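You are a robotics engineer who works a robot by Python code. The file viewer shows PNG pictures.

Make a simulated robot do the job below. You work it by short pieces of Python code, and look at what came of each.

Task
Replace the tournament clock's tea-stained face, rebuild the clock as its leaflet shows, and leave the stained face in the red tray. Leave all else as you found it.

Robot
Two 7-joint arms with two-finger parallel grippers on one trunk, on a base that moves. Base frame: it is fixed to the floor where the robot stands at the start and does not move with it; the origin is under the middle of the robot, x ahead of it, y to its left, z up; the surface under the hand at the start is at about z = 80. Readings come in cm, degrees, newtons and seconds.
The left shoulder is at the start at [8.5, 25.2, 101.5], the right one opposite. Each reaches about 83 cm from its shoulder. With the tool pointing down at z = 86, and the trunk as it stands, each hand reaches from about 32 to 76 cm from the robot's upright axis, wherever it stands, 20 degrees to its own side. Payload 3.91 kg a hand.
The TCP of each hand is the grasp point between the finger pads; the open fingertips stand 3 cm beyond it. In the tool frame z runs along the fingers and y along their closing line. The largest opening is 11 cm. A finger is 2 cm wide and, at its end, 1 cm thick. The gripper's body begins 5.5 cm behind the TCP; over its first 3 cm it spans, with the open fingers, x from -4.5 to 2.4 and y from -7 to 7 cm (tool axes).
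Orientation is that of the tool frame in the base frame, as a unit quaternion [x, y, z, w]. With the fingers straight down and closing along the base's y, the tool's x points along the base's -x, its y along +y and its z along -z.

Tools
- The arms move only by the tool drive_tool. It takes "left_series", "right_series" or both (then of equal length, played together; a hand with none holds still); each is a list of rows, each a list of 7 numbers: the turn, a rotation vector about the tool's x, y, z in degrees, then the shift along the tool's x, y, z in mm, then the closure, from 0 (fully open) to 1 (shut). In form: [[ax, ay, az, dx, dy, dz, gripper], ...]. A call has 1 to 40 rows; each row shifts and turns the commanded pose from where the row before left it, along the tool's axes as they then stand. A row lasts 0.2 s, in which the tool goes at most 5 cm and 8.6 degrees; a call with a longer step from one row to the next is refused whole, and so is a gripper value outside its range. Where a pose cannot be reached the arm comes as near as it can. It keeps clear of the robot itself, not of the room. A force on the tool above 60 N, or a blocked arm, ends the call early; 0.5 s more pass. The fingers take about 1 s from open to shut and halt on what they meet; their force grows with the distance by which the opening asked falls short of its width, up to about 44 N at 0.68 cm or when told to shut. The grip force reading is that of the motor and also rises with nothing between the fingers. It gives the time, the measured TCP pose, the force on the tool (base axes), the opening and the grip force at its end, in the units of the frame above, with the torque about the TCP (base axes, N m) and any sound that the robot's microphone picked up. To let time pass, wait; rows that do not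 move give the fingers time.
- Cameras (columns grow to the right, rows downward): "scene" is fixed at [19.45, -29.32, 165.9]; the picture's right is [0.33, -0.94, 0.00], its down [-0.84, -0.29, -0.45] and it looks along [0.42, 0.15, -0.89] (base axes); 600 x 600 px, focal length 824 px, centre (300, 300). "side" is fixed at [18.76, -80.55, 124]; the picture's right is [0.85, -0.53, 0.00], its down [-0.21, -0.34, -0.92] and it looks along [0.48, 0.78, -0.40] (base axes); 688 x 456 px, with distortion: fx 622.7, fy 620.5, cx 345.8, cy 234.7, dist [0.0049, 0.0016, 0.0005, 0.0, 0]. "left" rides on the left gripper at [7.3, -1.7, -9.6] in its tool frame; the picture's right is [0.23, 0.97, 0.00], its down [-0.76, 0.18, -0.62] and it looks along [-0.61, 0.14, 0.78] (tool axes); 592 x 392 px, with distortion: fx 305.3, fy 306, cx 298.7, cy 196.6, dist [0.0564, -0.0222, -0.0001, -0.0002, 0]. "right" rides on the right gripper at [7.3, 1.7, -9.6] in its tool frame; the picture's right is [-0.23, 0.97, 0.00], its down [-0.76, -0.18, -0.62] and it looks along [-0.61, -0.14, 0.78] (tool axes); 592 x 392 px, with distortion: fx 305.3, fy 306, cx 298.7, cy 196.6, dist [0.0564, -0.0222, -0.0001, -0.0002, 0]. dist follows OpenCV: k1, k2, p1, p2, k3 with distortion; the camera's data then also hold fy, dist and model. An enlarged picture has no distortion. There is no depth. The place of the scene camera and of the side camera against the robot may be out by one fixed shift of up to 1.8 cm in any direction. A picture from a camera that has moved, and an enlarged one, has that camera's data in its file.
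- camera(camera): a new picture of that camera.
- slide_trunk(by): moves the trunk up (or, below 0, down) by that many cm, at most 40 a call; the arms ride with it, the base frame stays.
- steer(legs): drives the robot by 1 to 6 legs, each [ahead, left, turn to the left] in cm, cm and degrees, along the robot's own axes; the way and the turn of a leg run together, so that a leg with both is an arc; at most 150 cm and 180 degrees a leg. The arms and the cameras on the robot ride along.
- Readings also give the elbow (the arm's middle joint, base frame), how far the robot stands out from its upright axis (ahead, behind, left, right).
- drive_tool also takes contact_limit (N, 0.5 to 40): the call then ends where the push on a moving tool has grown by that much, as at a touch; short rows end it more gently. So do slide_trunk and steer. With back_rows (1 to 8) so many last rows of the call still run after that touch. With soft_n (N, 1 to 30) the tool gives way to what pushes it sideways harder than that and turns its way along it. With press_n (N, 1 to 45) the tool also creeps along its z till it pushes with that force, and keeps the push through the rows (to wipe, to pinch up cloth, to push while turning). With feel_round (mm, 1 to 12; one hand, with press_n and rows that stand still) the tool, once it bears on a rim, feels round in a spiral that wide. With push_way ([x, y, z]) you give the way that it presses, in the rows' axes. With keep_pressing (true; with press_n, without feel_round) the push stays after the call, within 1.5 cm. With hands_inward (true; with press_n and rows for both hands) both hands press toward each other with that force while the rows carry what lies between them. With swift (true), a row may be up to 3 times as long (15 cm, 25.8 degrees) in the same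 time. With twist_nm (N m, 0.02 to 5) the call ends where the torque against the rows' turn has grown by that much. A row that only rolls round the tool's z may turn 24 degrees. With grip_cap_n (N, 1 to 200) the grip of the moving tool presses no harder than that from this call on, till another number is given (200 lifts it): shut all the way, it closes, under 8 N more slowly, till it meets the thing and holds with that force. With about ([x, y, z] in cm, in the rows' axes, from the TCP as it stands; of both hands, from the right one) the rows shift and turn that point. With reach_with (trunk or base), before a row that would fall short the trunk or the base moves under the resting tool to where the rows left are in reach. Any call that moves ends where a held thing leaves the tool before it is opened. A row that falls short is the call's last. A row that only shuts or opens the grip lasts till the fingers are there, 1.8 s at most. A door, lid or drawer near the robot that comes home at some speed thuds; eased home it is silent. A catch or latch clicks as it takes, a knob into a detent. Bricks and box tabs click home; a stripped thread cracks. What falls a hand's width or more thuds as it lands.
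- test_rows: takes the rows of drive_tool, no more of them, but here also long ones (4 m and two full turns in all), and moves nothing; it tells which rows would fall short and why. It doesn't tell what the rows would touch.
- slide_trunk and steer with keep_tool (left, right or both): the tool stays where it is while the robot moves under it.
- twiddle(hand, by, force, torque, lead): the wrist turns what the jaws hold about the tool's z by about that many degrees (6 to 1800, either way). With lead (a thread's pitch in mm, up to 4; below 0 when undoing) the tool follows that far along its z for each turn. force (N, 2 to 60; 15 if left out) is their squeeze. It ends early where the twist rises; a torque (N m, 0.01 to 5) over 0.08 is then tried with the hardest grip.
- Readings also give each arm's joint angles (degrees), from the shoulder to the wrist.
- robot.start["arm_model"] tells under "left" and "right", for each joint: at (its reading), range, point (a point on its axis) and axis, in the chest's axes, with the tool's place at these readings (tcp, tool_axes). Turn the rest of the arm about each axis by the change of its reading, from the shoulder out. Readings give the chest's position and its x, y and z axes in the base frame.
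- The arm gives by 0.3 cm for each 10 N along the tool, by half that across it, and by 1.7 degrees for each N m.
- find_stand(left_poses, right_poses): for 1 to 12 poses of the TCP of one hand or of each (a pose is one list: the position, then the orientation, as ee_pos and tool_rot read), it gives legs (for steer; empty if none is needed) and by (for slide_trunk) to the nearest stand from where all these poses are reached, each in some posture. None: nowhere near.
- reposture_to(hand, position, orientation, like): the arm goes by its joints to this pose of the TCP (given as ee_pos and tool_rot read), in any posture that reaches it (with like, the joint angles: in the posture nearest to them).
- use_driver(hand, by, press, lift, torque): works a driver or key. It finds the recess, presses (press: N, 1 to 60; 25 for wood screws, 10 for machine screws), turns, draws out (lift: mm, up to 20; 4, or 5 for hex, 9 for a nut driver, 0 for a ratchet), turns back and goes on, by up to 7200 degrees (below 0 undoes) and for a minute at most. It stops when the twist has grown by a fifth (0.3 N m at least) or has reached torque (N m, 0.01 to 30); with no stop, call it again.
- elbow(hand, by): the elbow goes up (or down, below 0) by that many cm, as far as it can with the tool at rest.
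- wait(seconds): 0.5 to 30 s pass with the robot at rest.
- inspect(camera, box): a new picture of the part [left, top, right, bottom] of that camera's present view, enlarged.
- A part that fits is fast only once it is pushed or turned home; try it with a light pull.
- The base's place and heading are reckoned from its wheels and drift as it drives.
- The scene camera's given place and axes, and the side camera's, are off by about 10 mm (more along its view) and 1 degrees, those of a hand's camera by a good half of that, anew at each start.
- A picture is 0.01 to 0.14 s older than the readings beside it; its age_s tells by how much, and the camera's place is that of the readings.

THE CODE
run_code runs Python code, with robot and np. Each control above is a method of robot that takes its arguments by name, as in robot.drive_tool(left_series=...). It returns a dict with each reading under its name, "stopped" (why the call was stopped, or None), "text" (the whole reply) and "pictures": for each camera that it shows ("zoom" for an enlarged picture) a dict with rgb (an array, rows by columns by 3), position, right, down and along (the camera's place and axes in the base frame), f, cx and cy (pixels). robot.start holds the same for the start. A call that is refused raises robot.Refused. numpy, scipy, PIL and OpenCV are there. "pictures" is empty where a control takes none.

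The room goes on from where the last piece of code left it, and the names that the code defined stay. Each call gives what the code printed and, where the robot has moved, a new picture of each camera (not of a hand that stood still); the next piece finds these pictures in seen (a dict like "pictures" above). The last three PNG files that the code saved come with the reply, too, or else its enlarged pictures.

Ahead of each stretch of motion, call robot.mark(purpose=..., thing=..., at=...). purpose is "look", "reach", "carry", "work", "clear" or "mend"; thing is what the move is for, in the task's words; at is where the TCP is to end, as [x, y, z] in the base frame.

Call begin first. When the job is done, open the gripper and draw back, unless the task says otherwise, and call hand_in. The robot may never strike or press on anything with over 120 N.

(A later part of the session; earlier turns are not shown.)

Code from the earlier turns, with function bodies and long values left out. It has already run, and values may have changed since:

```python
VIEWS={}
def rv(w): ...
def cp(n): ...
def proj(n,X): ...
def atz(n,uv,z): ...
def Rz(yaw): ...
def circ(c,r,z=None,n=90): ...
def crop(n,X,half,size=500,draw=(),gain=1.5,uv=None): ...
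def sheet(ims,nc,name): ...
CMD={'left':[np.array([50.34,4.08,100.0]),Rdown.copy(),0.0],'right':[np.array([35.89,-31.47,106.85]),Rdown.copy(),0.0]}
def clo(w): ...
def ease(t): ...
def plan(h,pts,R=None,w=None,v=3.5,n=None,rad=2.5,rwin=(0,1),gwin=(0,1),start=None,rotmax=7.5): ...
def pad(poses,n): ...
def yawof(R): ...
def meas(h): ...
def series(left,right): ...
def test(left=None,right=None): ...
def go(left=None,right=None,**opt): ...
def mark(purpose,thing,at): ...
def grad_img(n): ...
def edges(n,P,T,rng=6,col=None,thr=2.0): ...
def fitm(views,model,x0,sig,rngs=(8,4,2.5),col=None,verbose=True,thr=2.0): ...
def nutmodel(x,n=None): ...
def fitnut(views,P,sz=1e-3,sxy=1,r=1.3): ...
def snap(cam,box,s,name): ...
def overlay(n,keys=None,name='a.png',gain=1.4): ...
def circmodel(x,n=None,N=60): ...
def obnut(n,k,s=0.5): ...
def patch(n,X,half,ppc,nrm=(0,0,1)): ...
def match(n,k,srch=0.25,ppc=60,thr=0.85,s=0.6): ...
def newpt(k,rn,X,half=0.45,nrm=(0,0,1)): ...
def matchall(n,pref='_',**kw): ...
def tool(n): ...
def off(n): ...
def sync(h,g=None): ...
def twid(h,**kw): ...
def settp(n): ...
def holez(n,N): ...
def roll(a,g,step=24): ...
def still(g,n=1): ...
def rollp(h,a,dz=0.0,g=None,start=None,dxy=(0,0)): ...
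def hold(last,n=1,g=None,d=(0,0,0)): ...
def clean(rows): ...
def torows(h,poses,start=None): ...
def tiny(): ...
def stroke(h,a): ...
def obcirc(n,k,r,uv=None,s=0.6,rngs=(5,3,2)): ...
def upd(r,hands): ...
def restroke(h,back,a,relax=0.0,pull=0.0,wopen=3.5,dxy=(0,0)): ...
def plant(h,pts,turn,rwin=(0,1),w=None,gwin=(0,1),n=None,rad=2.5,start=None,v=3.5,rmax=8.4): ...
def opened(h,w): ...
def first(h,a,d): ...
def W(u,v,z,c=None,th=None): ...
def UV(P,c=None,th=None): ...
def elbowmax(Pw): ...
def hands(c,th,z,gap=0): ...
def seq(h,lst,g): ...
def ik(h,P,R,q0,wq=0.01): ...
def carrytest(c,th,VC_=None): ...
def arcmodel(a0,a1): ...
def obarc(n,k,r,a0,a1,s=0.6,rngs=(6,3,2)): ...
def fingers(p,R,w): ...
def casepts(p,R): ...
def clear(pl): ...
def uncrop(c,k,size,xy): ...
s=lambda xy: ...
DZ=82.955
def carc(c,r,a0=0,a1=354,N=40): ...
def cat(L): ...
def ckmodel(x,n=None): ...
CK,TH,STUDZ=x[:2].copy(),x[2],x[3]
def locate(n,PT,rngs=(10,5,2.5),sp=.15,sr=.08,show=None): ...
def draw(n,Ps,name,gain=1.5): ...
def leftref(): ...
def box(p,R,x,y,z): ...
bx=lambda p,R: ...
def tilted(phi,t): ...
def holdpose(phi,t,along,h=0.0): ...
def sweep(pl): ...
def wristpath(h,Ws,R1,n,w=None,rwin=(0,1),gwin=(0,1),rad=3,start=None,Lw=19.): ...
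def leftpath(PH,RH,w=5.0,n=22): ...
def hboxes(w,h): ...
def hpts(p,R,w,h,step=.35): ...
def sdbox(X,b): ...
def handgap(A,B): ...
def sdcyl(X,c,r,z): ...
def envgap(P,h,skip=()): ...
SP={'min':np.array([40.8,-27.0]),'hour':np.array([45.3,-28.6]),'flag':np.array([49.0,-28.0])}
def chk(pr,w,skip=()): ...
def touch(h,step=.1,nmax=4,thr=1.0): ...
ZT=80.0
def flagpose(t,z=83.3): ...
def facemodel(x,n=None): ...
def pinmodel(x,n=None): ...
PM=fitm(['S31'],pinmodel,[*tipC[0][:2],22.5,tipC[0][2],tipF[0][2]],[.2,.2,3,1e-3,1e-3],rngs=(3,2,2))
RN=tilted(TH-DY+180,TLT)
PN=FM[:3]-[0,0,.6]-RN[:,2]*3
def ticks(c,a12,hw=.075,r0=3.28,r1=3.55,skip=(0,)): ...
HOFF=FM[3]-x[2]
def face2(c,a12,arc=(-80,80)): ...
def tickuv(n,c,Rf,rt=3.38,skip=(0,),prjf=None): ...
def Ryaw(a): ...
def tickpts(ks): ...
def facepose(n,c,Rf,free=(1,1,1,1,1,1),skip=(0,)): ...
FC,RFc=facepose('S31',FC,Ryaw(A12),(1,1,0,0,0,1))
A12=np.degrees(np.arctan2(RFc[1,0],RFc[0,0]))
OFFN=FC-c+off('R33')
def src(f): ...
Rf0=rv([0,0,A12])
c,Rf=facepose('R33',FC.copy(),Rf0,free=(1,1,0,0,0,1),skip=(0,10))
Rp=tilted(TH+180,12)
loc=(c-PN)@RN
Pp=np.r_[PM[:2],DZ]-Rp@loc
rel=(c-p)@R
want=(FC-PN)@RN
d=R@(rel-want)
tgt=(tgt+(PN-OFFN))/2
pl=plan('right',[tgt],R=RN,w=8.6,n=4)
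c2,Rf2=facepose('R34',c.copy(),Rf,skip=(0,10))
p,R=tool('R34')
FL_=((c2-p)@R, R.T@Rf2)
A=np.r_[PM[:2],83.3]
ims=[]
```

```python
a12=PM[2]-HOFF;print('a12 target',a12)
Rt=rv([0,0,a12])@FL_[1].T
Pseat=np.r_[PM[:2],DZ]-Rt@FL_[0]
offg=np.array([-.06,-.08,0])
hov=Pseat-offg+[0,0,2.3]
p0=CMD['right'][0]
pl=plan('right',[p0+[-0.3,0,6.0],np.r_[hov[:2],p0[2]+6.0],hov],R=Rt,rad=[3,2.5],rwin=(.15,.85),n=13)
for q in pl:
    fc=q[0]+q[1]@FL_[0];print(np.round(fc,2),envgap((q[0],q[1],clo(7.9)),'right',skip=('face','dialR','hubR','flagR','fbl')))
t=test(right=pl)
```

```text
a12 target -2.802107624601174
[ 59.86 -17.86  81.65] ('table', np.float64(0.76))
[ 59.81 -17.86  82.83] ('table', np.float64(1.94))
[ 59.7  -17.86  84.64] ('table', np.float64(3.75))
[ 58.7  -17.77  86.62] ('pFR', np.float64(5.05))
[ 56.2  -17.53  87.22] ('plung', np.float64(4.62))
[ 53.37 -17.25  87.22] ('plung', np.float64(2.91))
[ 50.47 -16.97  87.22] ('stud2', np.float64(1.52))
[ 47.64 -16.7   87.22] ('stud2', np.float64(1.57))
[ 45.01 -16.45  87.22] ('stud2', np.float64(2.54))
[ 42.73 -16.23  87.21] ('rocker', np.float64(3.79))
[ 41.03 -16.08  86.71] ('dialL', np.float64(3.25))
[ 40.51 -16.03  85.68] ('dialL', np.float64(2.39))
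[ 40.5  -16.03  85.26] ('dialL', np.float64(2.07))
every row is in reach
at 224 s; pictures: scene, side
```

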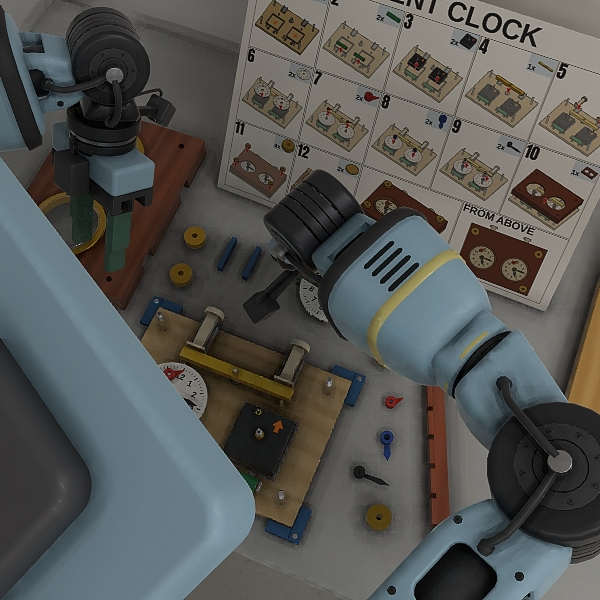

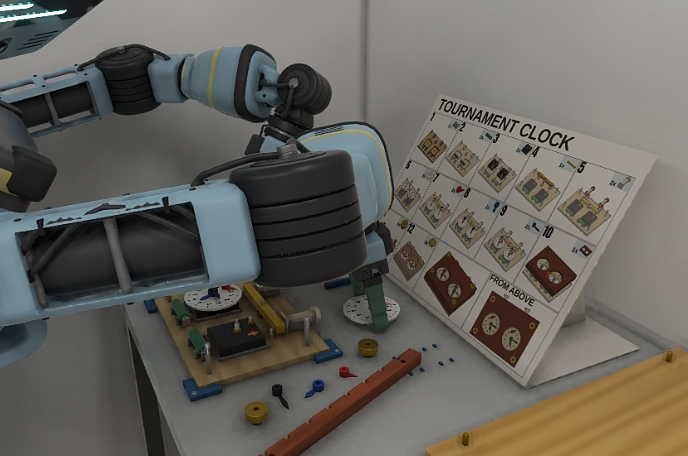

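```python
mark('carry','new face',Pseat)
r=go(right=pl+hold(pl[-1],2))
v=snap('right',[130,0,592,250],4,'R35');settp('R35')
p,R=tool('R35');c3,Rf3=facepose('R35',p+R@FL_[0],R@FL_[1],skip=(0,10));print('in tool',(c3-p)@R, FL_[0])
locate('R35',cat(leftref()))
p,R=tool('R35');c3,Rf3=facepose('R35',p+R@FL_[0],R@FL_[1],skip=(0,10))
snap('side',[170,290,300,380],6,'D35')
draw('R35',[circ(c3,4)]+[x[0] for x in leftref()],'a.png')
draw('D35',[circ(c3,4),circ(c3,.54),pinmodel(PM)[0]],'b.png')
```

```text
t 226.9 stopped: None
  | right joints allow a turn about the tool's z of: [250.0, -80.0]
  right pos [ 39.75 -16.03  87.56] d [-0.12 -0.06 -0.05] yaw -3.1 drot [-0.22  0.09  0.01] F [0.0, 1.4, -0.1] T [0.02, 0.03, 0.02] w 7.87 gf 12.8 elbow [32.95, -45.97, 111.28] q [-31.6, 136.7, 75.3, 136.4, -88.8, 80.5, -85.0]
  out [68.7, 31.9, 35.6, 53.0] chest [6.8, -0.01, 102.66] base [0.06, -0.07, 0.1]
  mean right [-0.52, 0.14, -0.39]
R35 cam-cmd [-0.129 -0.127 -0.063] [-0.316  0.248 -0.222] ee-cmd [-0.122 -0.061 -0.05 ]
 face R35 10 rms 0.36 [ 40.427 -16.072  85.23 ] tilt [0.173 0.258] a12 -2.91
in tool [-0.125 -0.015  2.432] [-0.127 -0.014  2.434]
 locate R35 n 76 med 0.62 vd [-0.015 -0.046  0.032  0.002 -0.022 -0.01 ] tool [ 39.796 -16.046  87.617] off [-0.076 -0.077  0.007] rot [-0.265  0.148 -0.118]
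 face R35 10 rms 0.36 [ 40.412 -16.118  85.262] tilt [0.151 0.256] a12 -2.92
at 227 s; pictures: scene, right, side, a.png, b.png
```

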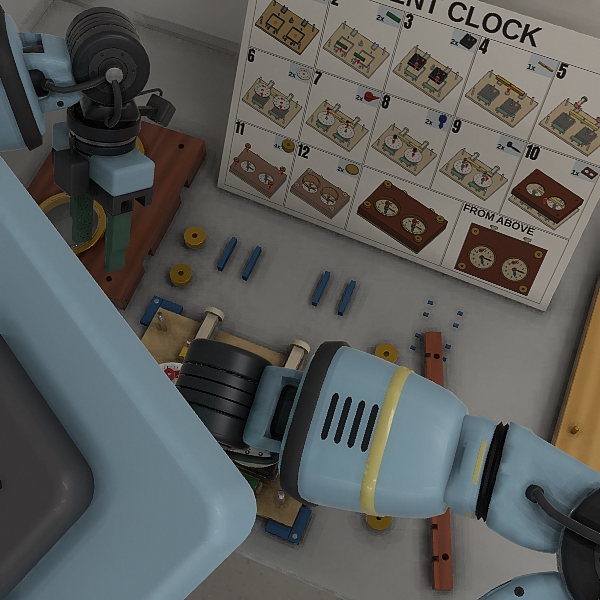

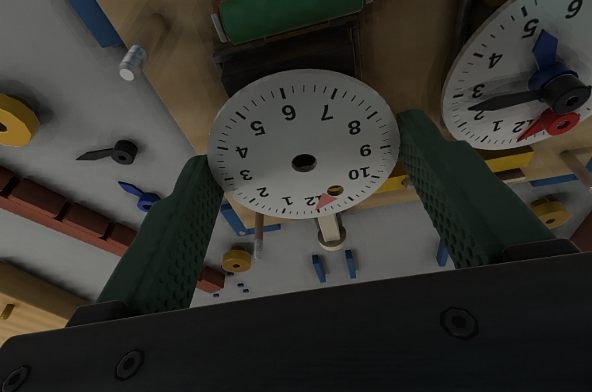

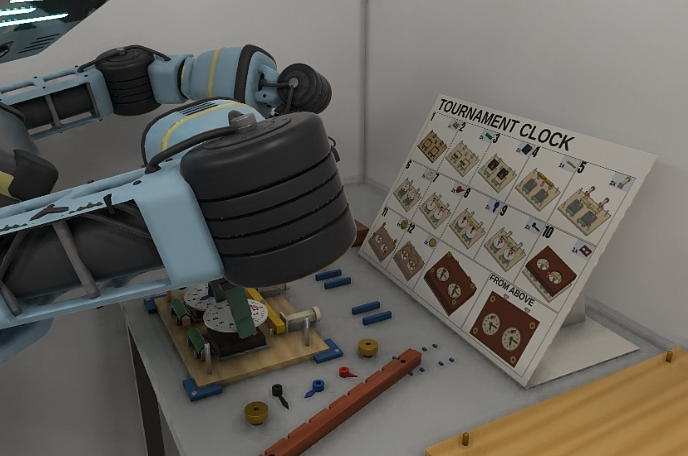

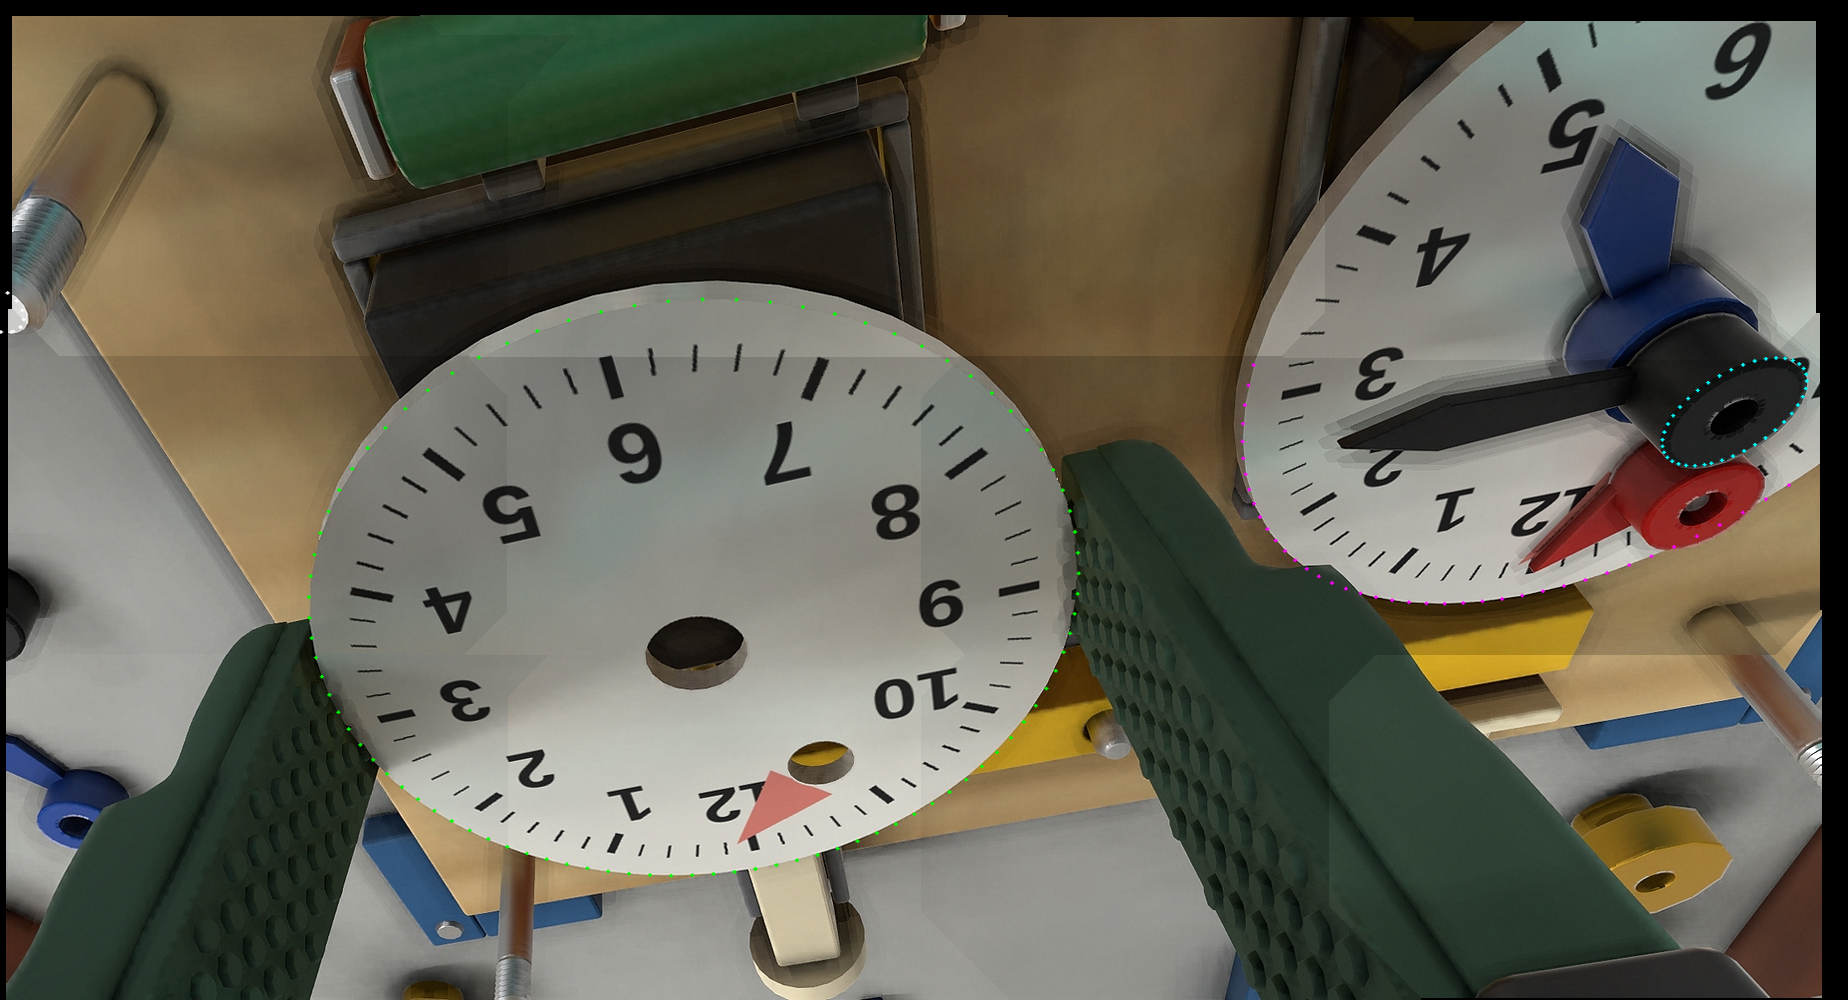

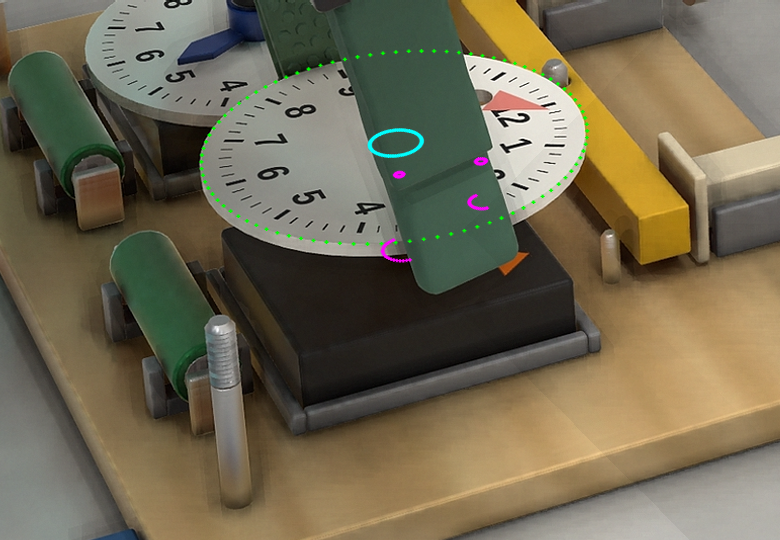

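```python
tgt=CMD['right'][0]+np.r_[PM[:2]-c3[:2],83.38-c3[2]]
pl=plan('right',[tgt],n=6)
r=go(right=pl+hold(pl[-1],2),contact_limit=5)
v=snap('right',[130,0,592,250],4,'R36');settp('R36')
locate('R36',cat(leftref()))
p,R=tool('R36');c3,Rf3=facepose('R36',p+R@FL_[0],R@FL_[1],skip=(0,10));print('in tool',(c3-p)@R, FL_[0])
def tips(x,n=None):
    c=np.array([x[0],x[1],0]);a=np.radians(x[2]);h=c+2.4*np.array([np.cos(a),np.sin(a),0])
    return cat([carc(c+[0,0,PM[3]],.09,N=16),carc(h+[0,0,PM[4]],.11,N=16)])
x=fitm(['R36'],tips,PM[:3],[.3,.3,5],rngs=(6,4,2.5))
hh=c3+Rf3@(2.4*np.array([np.cos(np.radians(HOFF)),np.sin(np.radians(HOFF)),0]))
sheet([crop('R36',c3+[1,.4,0],200,900,draw=[tips(x)[0],circ(c3,.54,n=30),circ(hh,.39,n=30)],gain=2)],1,'a.png')
```

```text
t 228.7 stopped: None
  | right joints allow a turn about the tool's z of: [250.0, -80.0]
  right pos [ 39.76 -15.92  85.72] d [-0.14  0.04 -0.01] yaw -3.1 drot [-0.22  0.09  0.01] F [-0.7, -0.8, 0.1] T [-0.03, -0.02, 0.0] w 7.87 gf 13.0 elbow [33.68, -45.76, 110.03] q [-34.5, 136.9, 74.2, 136.9, -92.5, 79.9, -83.6]
  out [68.7, 31.9, 35.6, 52.9] chest [6.81, -0.0, 102.65] base [0.06, -0.07, 0.1]
  mean right [0.01, 0.1, -0.17]
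R36 cam-cmd [-0.207 -0.092 -0.065] [-0.33   0.148 -0.175] ee-cmd [-0.136  0.039 -0.009]
 locate R36 n 37 med 0.32 vd [-0.113 -0.073  0.008 -0.002 -0.001  0.005] tool [ 39.715 -16.012  85.732] off [-0.181 -0.054  0.004] rot [-0.275  0.119 -0.078]
 face R36 10 rms 0.37 [ 40.332 -16.084  83.379] tilt [0.139 0.274] a12 -2.88
in tool [-0.124 -0.015  2.431] [-0.127 -0.014  2.434]
 fit ['R36'] [ 40.495 -16.13   23.694] n 32 med 0.28
at 229 s; pictures: scene, right, side, a.png
```

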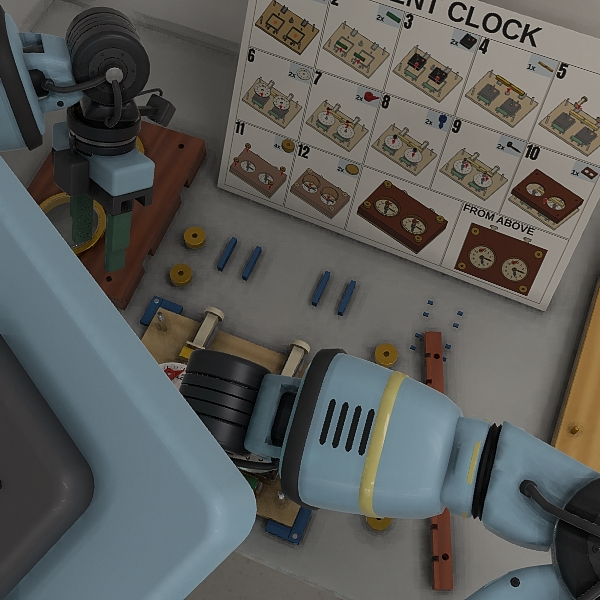

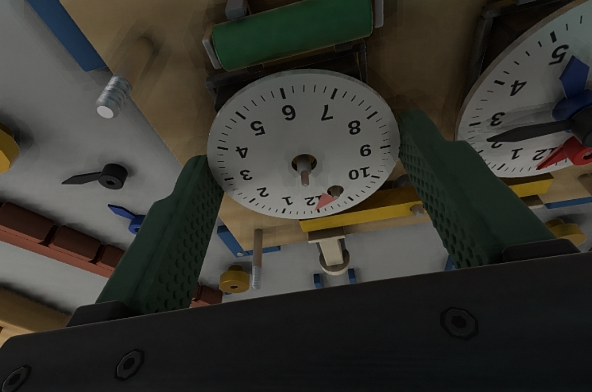

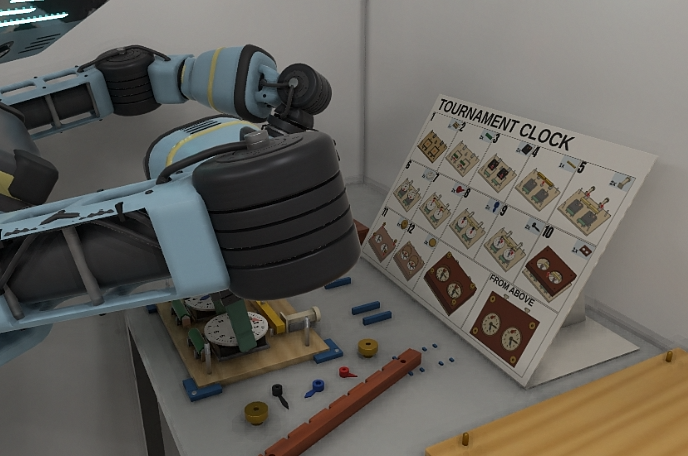

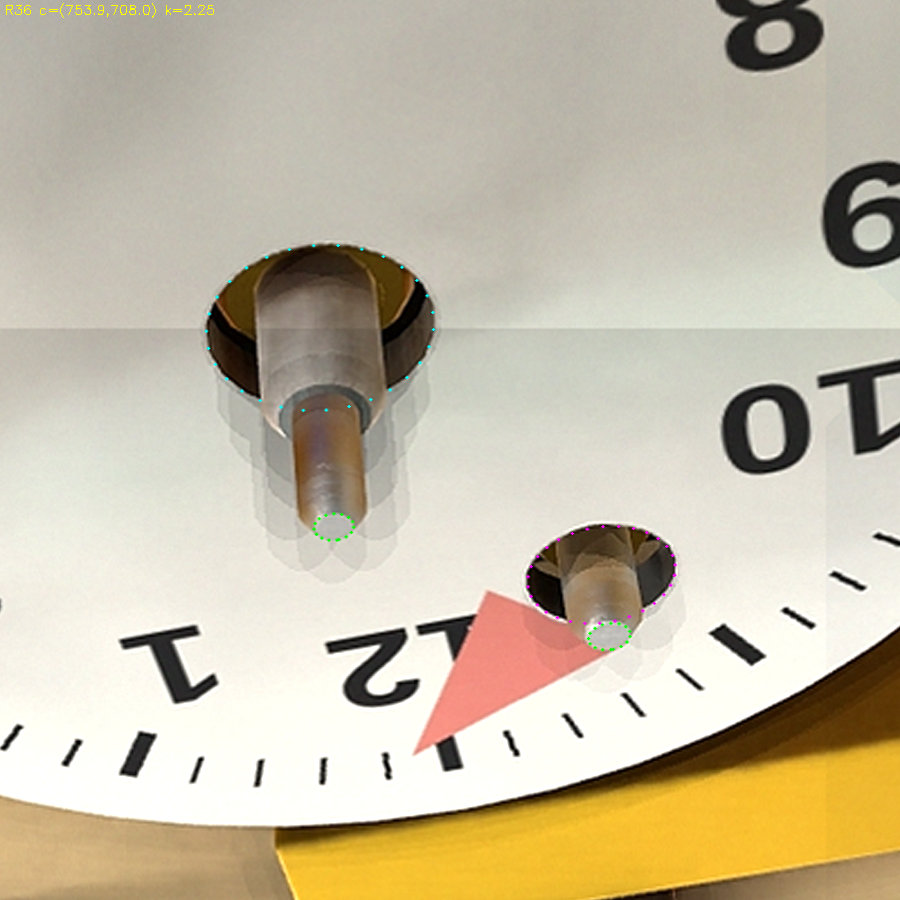

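```python
snap('side',[170,290,300,380],6,'D36')
def rim(x,n=None): return cat([carc(x[:3],4.0,100,200,30),carc(x[:3],4.0,-40,50,30)])
x=fitm(['D36'],rim,c3,[.5,.5,.001],rngs=(5,3,2))
cD,RD=facepose('D36',c3.copy(),Rf3,free=(1,1,0,0,0,1),skip=(0,10))
xl=fitm(['D36'],lambda x,n=None:carc(x[:3],4.0,120,250,40),W(-1.2,5.2,DZ),[.5,.5,.001],rngs=(5,3,2));print(W(-1.2,5.2,DZ))
xp=fitm(['D34'],pinmodel,PM,[.3,.3,5,.001,.001],rngs=(3,2))
xp=fitm(['D34','S34'],pinmodel,PM,[.3,.3,5,.2,.2],rngs=(3,2))
draw('D36',[circ(x,4),tips(PM)[0]],'a.png')
```

```text
fit ['D36'] [ 40.289 -16.169  83.378] n 57 med 0.22
 face D36 8 rms 0.35 [ 40.31  -16.126  83.379] tilt [0.14  0.274] a12 -3.09
 fit ['D36'] [41.02  -5.741 82.955] n 27 med 0.02
[41.026 -5.728 82.955]
 fit ['D34'] [ 40.425 -16.108  23.971  84.483  83.66 ] n 63 med 0.45
 fit ['D34', 'S34'] [ 40.435 -16.111  23.344  84.478  83.674] n 131 med 0.39
at 229 s; pictures: a.png
```

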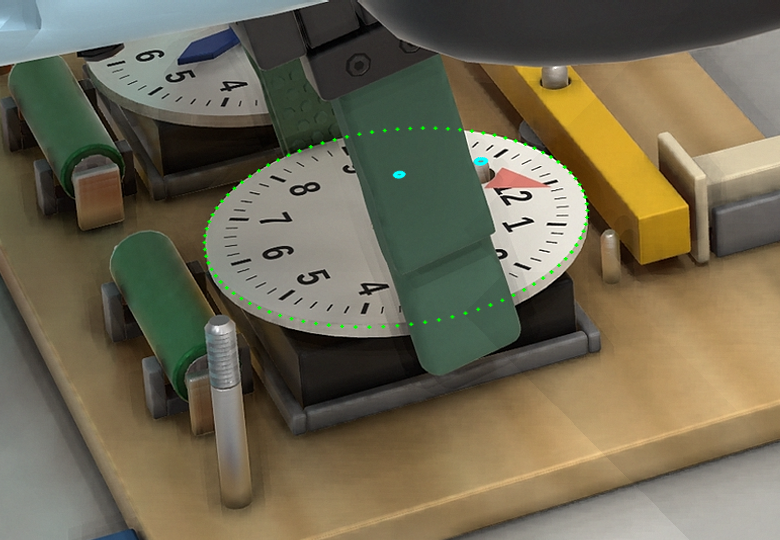

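```python
p0=CMD['right'][0].copy()
pl=plan('right',[p0+[.14,-.03,-.1],p0+[.14,-.03,-.47]],n=5,rad=.1)
r=go(right=pl+hold(pl[-1],3),contact_limit=4)
v=snap('right',[130,0,592,250],4,'R37');settp('R37')
locate('R37',cat(leftref()))
p,R=tool('R37');c3,Rf3=facepose('R37',p+R@FL_[0],R@FL_[1],skip=(0,10));print('in tool',(c3-p)@R, FL_[0])
x=fitm(['R37'],tips,PM[:3],[.3,.3,5],rngs=(6,4,2.5))
snap('side',[170,290,300,380],6,'D37')
cD,RD=facepose('D37',c3.copy(),Rf3,free=(1,0,1,0,0,1),skip=(0,10))
sheet([crop('R37',c3+[1,.4,0],200,800,gain=2),crop('D37',c3,220,800,gain=1.7)],2,'a.png')
```

```text
t 230.5 stopped: None
  | right joints allow a turn about the tool's z of: [250.0, -80.0]
  right pos [ 39.97 -16.1   85.34] d [-0.07 -0.11  0.08] yaw -3.1 drot [-0.22  0.09  0.01] F [0.3, 1.4, 0.0] T [-0.02, 0.01, 0.01] w 7.87 gf 12.9 elbow [33.29, -45.62, 109.81] q [-34.8, 137.0, 73.7, 136.6, -93.2, 79.5, -83.8]
  out [68.7, 31.9, 35.6, 52.9] chest [6.81, -0.0, 102.65] base [0.06, -0.07, 0.1]
  mean right [0.1, -0.01, -0.29]
R37 cam-cmd [-0.046 -0.007 -0.017] [-0.281  0.207 -0.186] ee-cmd [-0.066 -0.111  0.081]
 locate R37 n 25 med 0.40 vd [ 0.043  0.057 -0.034  0.003 -0.001 -0.002] tool [ 40.046 -15.988  85.265] off [0.009 0.001 0.007] rot [-0.246  0.148 -0.091]
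 face R37 10 rms 0.37 [ 40.662 -16.059  82.91 ] tilt [0.169 0.247] a12 -2.90
in tool [-0.125 -0.015  2.432] [-0.127 -0.014  2.434]
 fit ['R37'] [ 40.438 -16.106  22.623] n 27 med 0.63
 face D37 8 rms 0.25 [ 40.537 -16.059  82.963] tilt [0.169 0.246] a12 -3.07
at 231 s; pictures: scene, right, side, a.png
```

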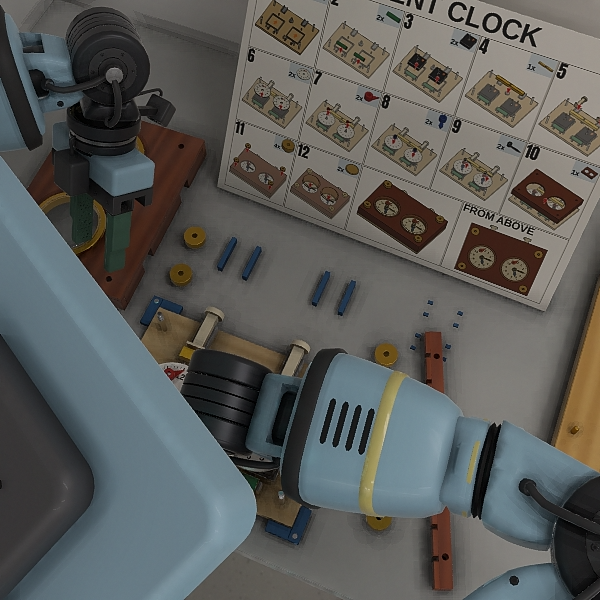

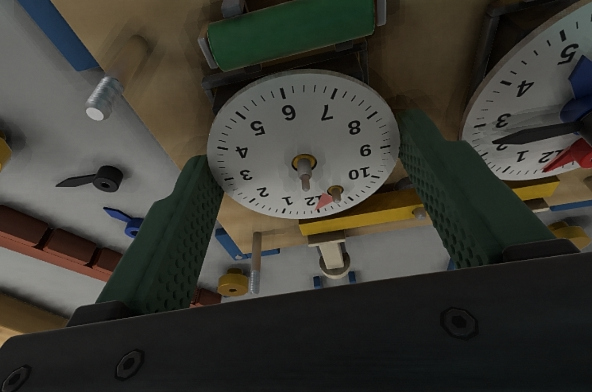

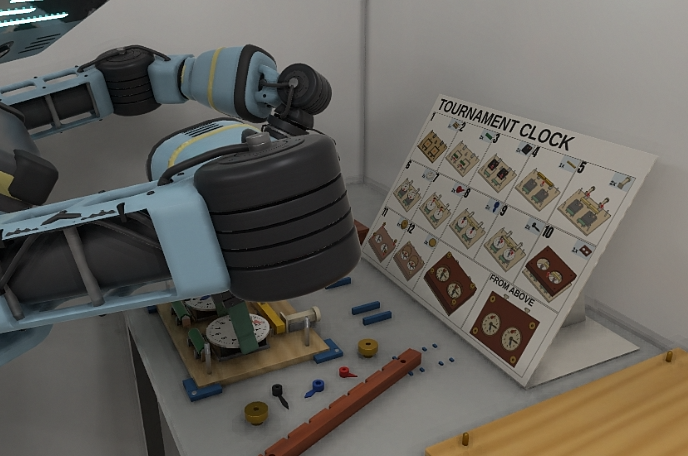

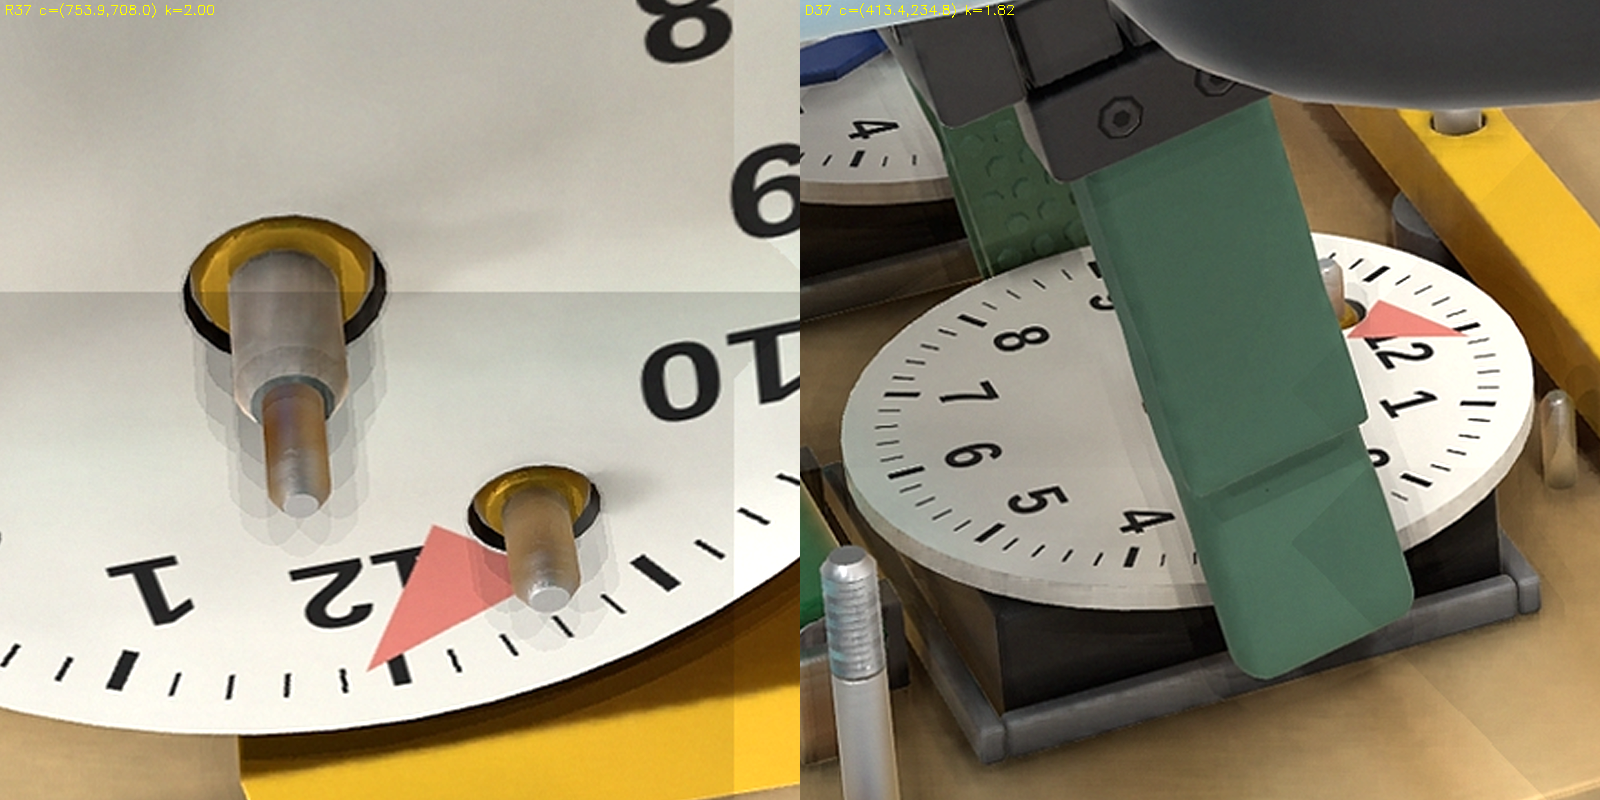

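```python
print(VIEWS['S31']['rgb'].shape,VIEWS['D31']['rgb'].shape,SP)
HUB=dict(flag=(.6,.78,1.72,.18),hour=(.7,.80,2.38,.18),min=(.6,.85,3.45,.18))
TP={}
for k,(rr,hh,L,bt) in HUB.items():
    x=fitm(['S31','D31'],lambda x,n=None:carc(x[:3],rr),np.r_[SP[k][:2],ZT+hh],[.5,.5,.3],rngs=(10,5,2.5));TP[k]=x
ims=[]
for n in('S31','D31'):
    for k,a in(('flag',-45.4),('hour',-155.8),('min',-90)):
        rr,hh,L,bt=HUB[k];a=np.radians(a+TH);tip=np.r_[TP[k][:2]+L*np.array([np.cos(a),np.sin(a)]),ZT+bt]
        ims.append(crop(n,(TP[k]+tip)/2,150 if n=='S31' else 130,600,draw=[circ(TP[k],rr,n=24),tip],gain=1.8))
sheet(ims,3,'a.png')
```

```text
(1860, 1800, 3) (800, 1350, 3) {'min': array([ 40.8, -27. ]), 'hour': array([ 45.3, -28.6]), 'flag': array([ 49.2, -27.9])}
 fit ['S31', 'D31'] [ 49.156 -27.938  80.868] n 50 med 0.26
 fit ['S31', 'D31'] [ 45.21  -28.672  80.804] n 51 med 0.22
 fit ['S31', 'D31'] [ 40.742 -27.019  80.765] n 56 med 0.25
at 231 s; pictures: a.png
```

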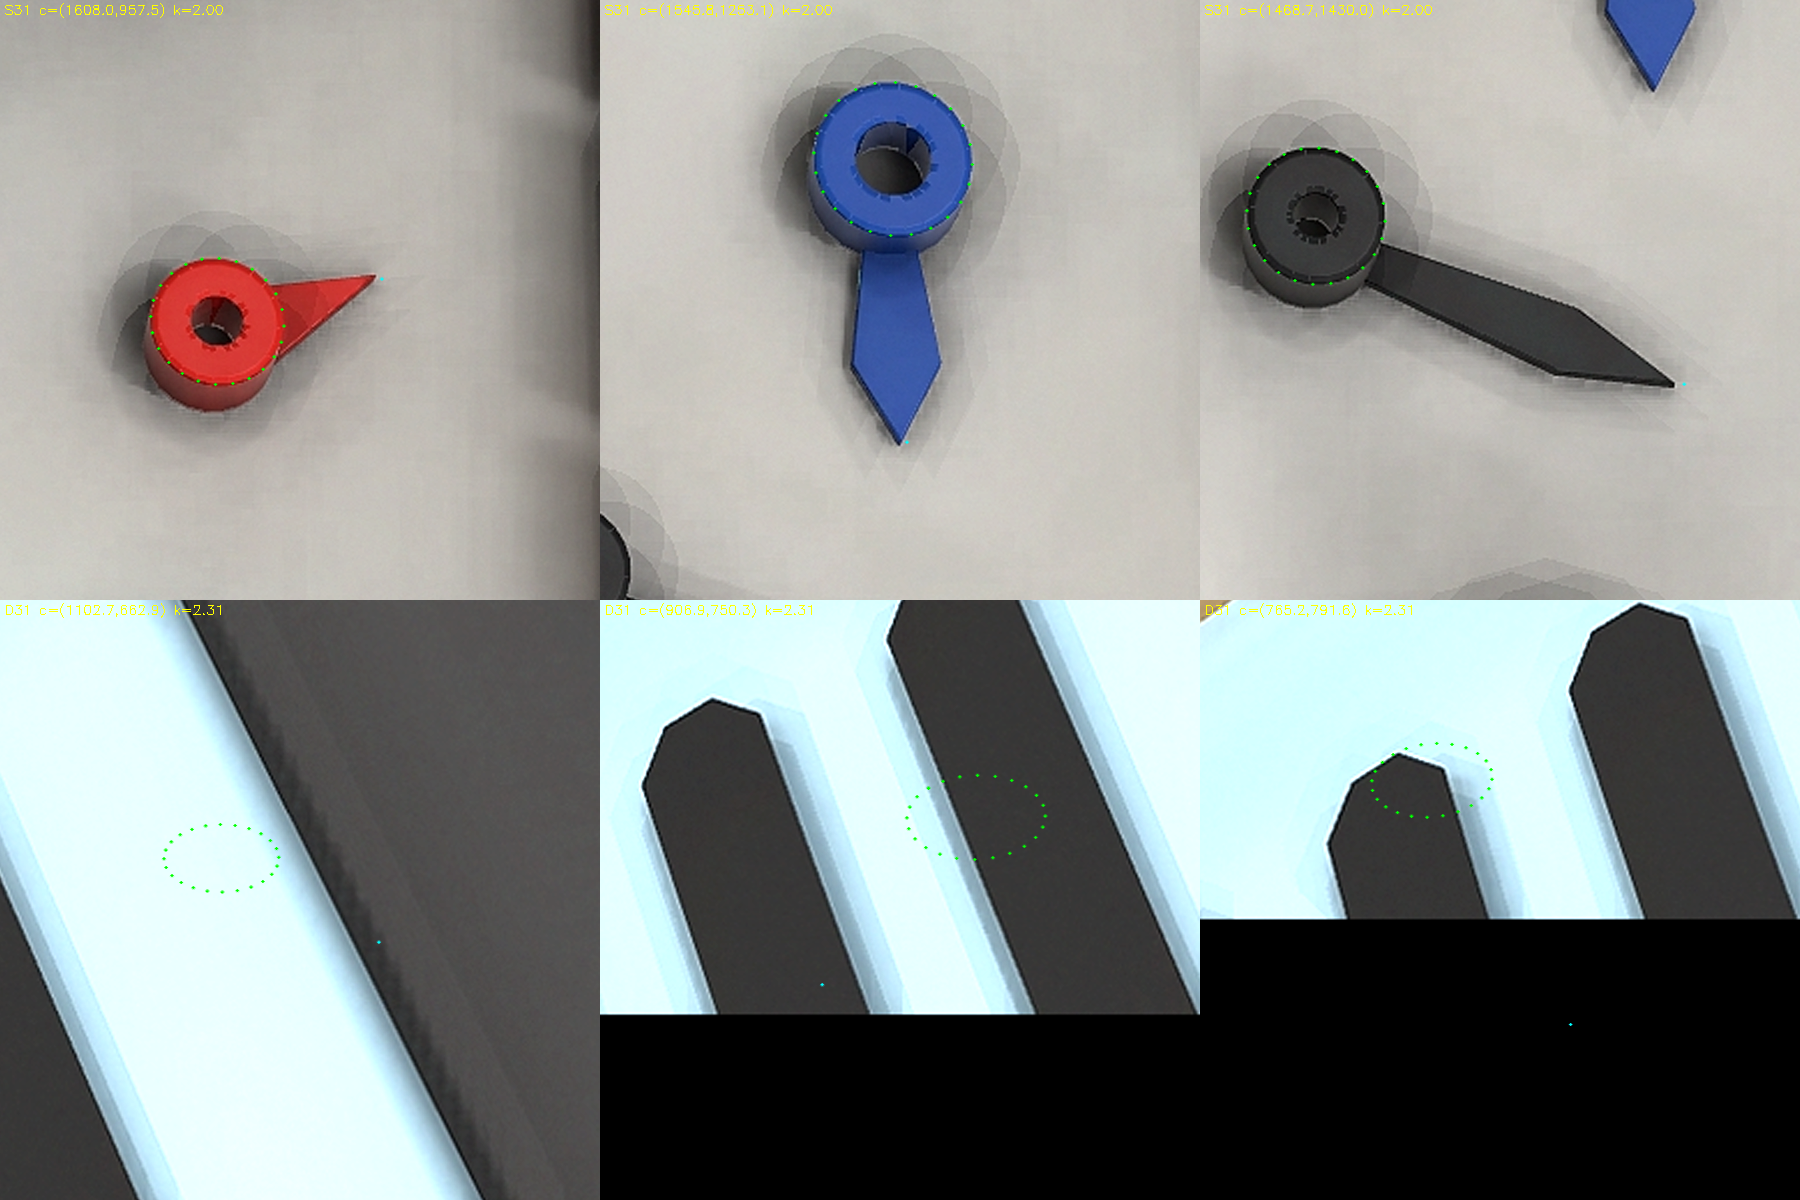

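```python
snap('side',[240,350,380,430],6,'D38')
for k,(rr,hh,L,bt) in HUB.items():
    x=fitm(['S31','D38'],lambda x,n=None:carc(x[:3],rr),np.r_[TP[k][:2],ZT+hh],[.5,.5,.3],rngs=(6,4,2.5));TP[k]=x
ims=[]
for n in('D38',):
    for k,a in(('flag',-45.4),('hour',-155.8),('min',-90)):
        rr,hh,L,bt=HUB[k];a=np.radians(a+TH);tip=np.r_[TP[k][:2]+L*np.array([np.cos(a),np.sin(a)]),ZT+bt]
        ims.append(crop(n,(TP[k]+tip)/2,100,600,draw=[circ(TP[k],rr,n=24),tip,circ(TP[k],rr,z=ZT,n=24)],gain=1.8))
sheet(ims,3,'a.png')
for k,cc,xy in(('flag',(1608.0,957.5),(377,275)),('hour',(1545.8,1253.1),(299,446)),('min',(1468.7,1430.0),(476,383))):
    X=atz('S31',uncrop(cc,2,600,xy),ZT+.18);d=X[:2]-TP[k][:2];print(k,np.hypot(*d),np.degrees(np.arctan2(d[1],d[0]))-TH)
```

```text
fit ['S31', 'D38'] [ 49.21  -27.935  80.714] n 80 med 0.24
 fit ['S31', 'D38'] [ 45.236 -28.671  80.719] n 80 med 0.24
 fit ['S31', 'D38'] [ 40.728 -27.021  80.819] n 78 med 0.23
flag 1.6620223322711833 -45.064182714954455
hour 2.437792080983973 -157.721409903612
min 3.378319323586452 -90.08018830718275
at 231 s; pictures: a.png
```

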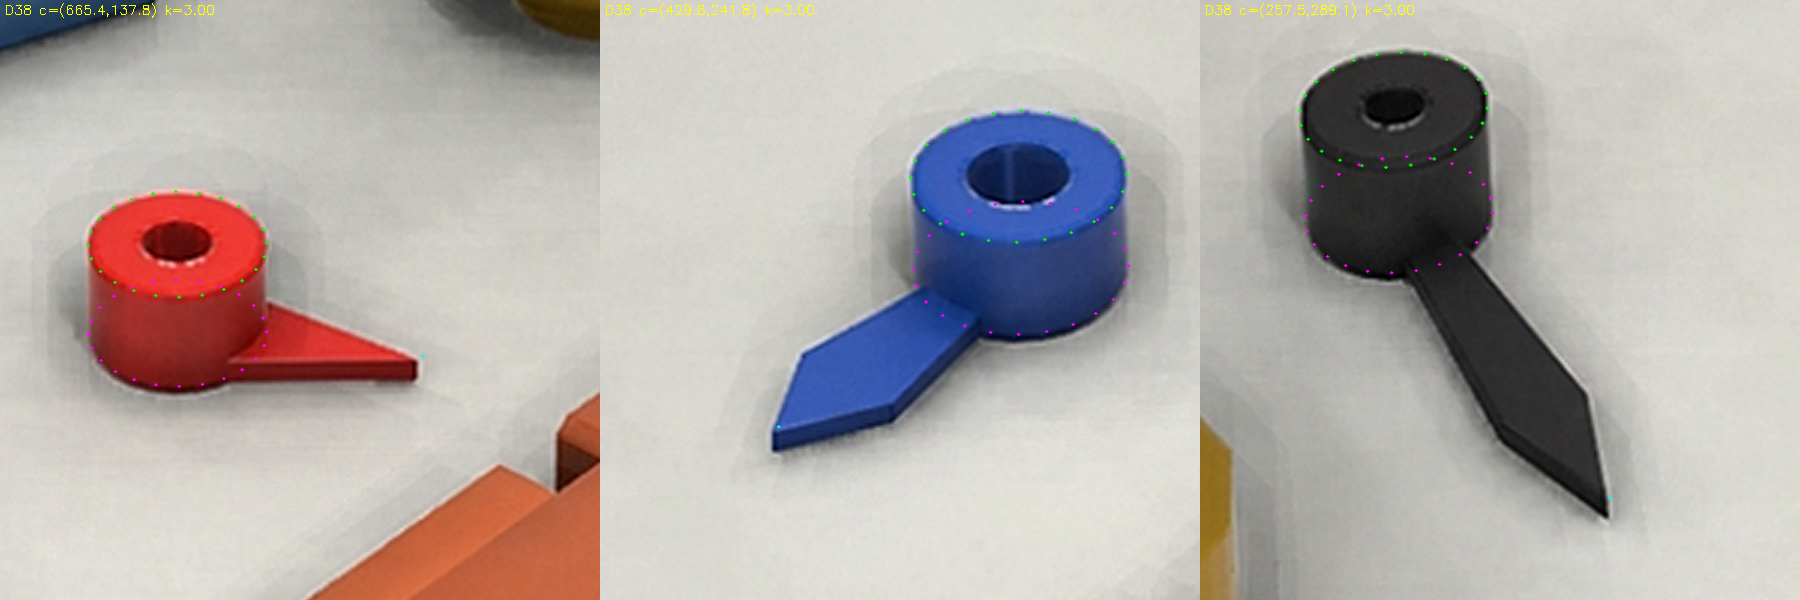

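```python
offT=np.array([-.06,-.07,0])
Pf=np.r_[TP['flag'][:2],ZT+.29+3]-offT;Rfl=Rz(0)
op=opened('right',8.8)
p0=CMD['right'][0]
pl=plan('right',[p0+[0,0,4.6],np.r_[Pf[:2],p0[2]+4.6],Pf],R=Rfl,w=2.4,rad=[2.5,3],rwin=(.15,.75),gwin=(.17,.7),n=14,start=op[-1])
for q in pl: print(np.round(q[0],2),round(11*(1-q[2]),1),envgap(q,'right',skip=('face','flagR','fbl','dialR','table')),envgap(q,'right',skip=('face','flagR','fbl')))
t=test(right=op+pl)
```

```text
[ 40.04 -15.99  85.61] 8.8 ('dialL', np.float64(0.91)) ('dialR', np.float64(0.31))
[ 40.04 -15.99  86.6 ] 8.8 ('dialL', np.float64(1.08)) ('dialR', np.float64(0.65))
[ 40.08 -16.04  88.1 ] 8.8 ('dialL', np.float64(2.23)) ('dialR', np.float64(2.05))
[ 40.75 -16.91  89.6 ] 8.5 ('hubR', np.float64(3.24)) ('hubR', np.float64(3.24))
[ 42.11 -18.66  89.86] 7.3 ('hubR', np.float64(2.25)) ('hubR', np.float64(2.25))
[ 43.62 -20.6   89.86] 6.1 ('hubR', np.float64(2.86)) ('hubR', np.float64(2.86))
[ 45.2  -22.63  89.86] 4.8 ('stud2', np.float64(2.22)) ('stud2', np.float64(2.22))
[ 46.78 -24.66  89.86] 3.5 ('stud2', np.float64(1.8)) ('stud2', np.float64(1.8))
[ 48.27 -26.58  89.64] 2.4 ('stud2', np.float64(3.23)) ('stud2', np.float64(3.23))
[ 49.17 -27.74  88.06] 2.4 ('stud2', np.float64(4.04)) ('stud2', np.float64(4.04))
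[ 49.27 -27.87  86.14] 2.4 ('pFR', np.float64(2.76)) ('pFR', np.float64(2.76))
[ 49.27 -27.87  84.63] 2.4 ('pFR', np.float64(2.44)) ('table', np.float64(1.53))
[ 49.27 -27.87  83.64] 2.4 ('pFR', np.float64(2.44)) ('table', np.float64(0.54))
[ 49.27 -27.87  83.29] 2.4 ('pFR', np.float64(2.44)) ('table', np.float64(0.19))
every row is in reach
at 231 s; pictures: scene, side
```

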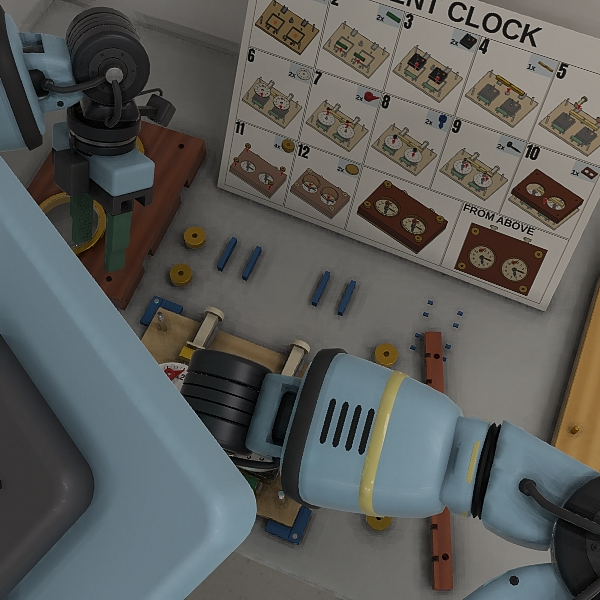

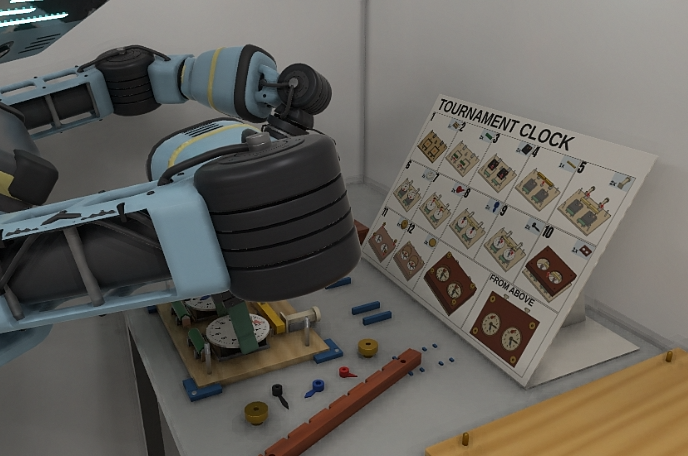

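```python
mark('clear','new face',CMD['right'][0])
r=go(right=op)
v=snap('right',[130,0,592,250],4,'R39');settp('R39')
locate('R39',cat(leftref()))
c4,Rf4=facepose('R39',c3.copy(),Rf3,skip=(0,10))
snap('side',[170,290,300,380],6,'D39')
cD,RD=facepose('D39',np.r_[40.5,-16.1,DZ],Rf4,free=(1,0,1,0,0,1),skip=(0,10))
sheet([crop('R39',c3+[1,.4,0],200,800,gain=2),crop('D39',c3,220,800,gain=1.7)],2,'a.png')
```

```text
t 231.1 stopped: None
  | right joints allow a turn about the tool's z of: [250.0, -80.0]
  right pos [ 39.92 -15.91  85.16] d [-0.12  0.08 -0.1 ] yaw -3.1 drot [-0.22  0.09  0.01] F [-0.6, 0.2, 0.5] T [0.01, 0.0, -0.02] w 8.77 gf 0.1 elbow [33.33, -45.82, 109.77] q [-34.9, 137.0, 73.6, 136.6, -93.4, 79.4, -83.7]
  out [68.7, 31.9, 35.6, 52.9] chest [6.8, -0.0, 102.65] base [0.06, -0.07, 0.1]
  mean right [0.42, -0.17, -0.11]
R39 cam-cmd [-0.109 -0.025  0.011] [-0.302  0.164 -0.159] ee-cmd [-0.116  0.079 -0.099]
 locate R39 n 20 med 0.28 vd [-0.043 -0.068  0.048  0.003 -0.004  0.002] tool [ 39.935 -16.018  85.257] off [-0.101 -0.029 -0.002] rot [-0.257  0.124 -0.074]
 face R39 10 rms 0.34 [ 40.556 -16.093  82.964] tilt [-0.029 -0.16 ] a12 -2.90
 face D39 8 rms 0.26 [ 40.532 -16.1    82.952] tilt [-0.029 -0.16 ] a12 -3.10
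at 231 s; pictures: scene, right, side, a.png
```

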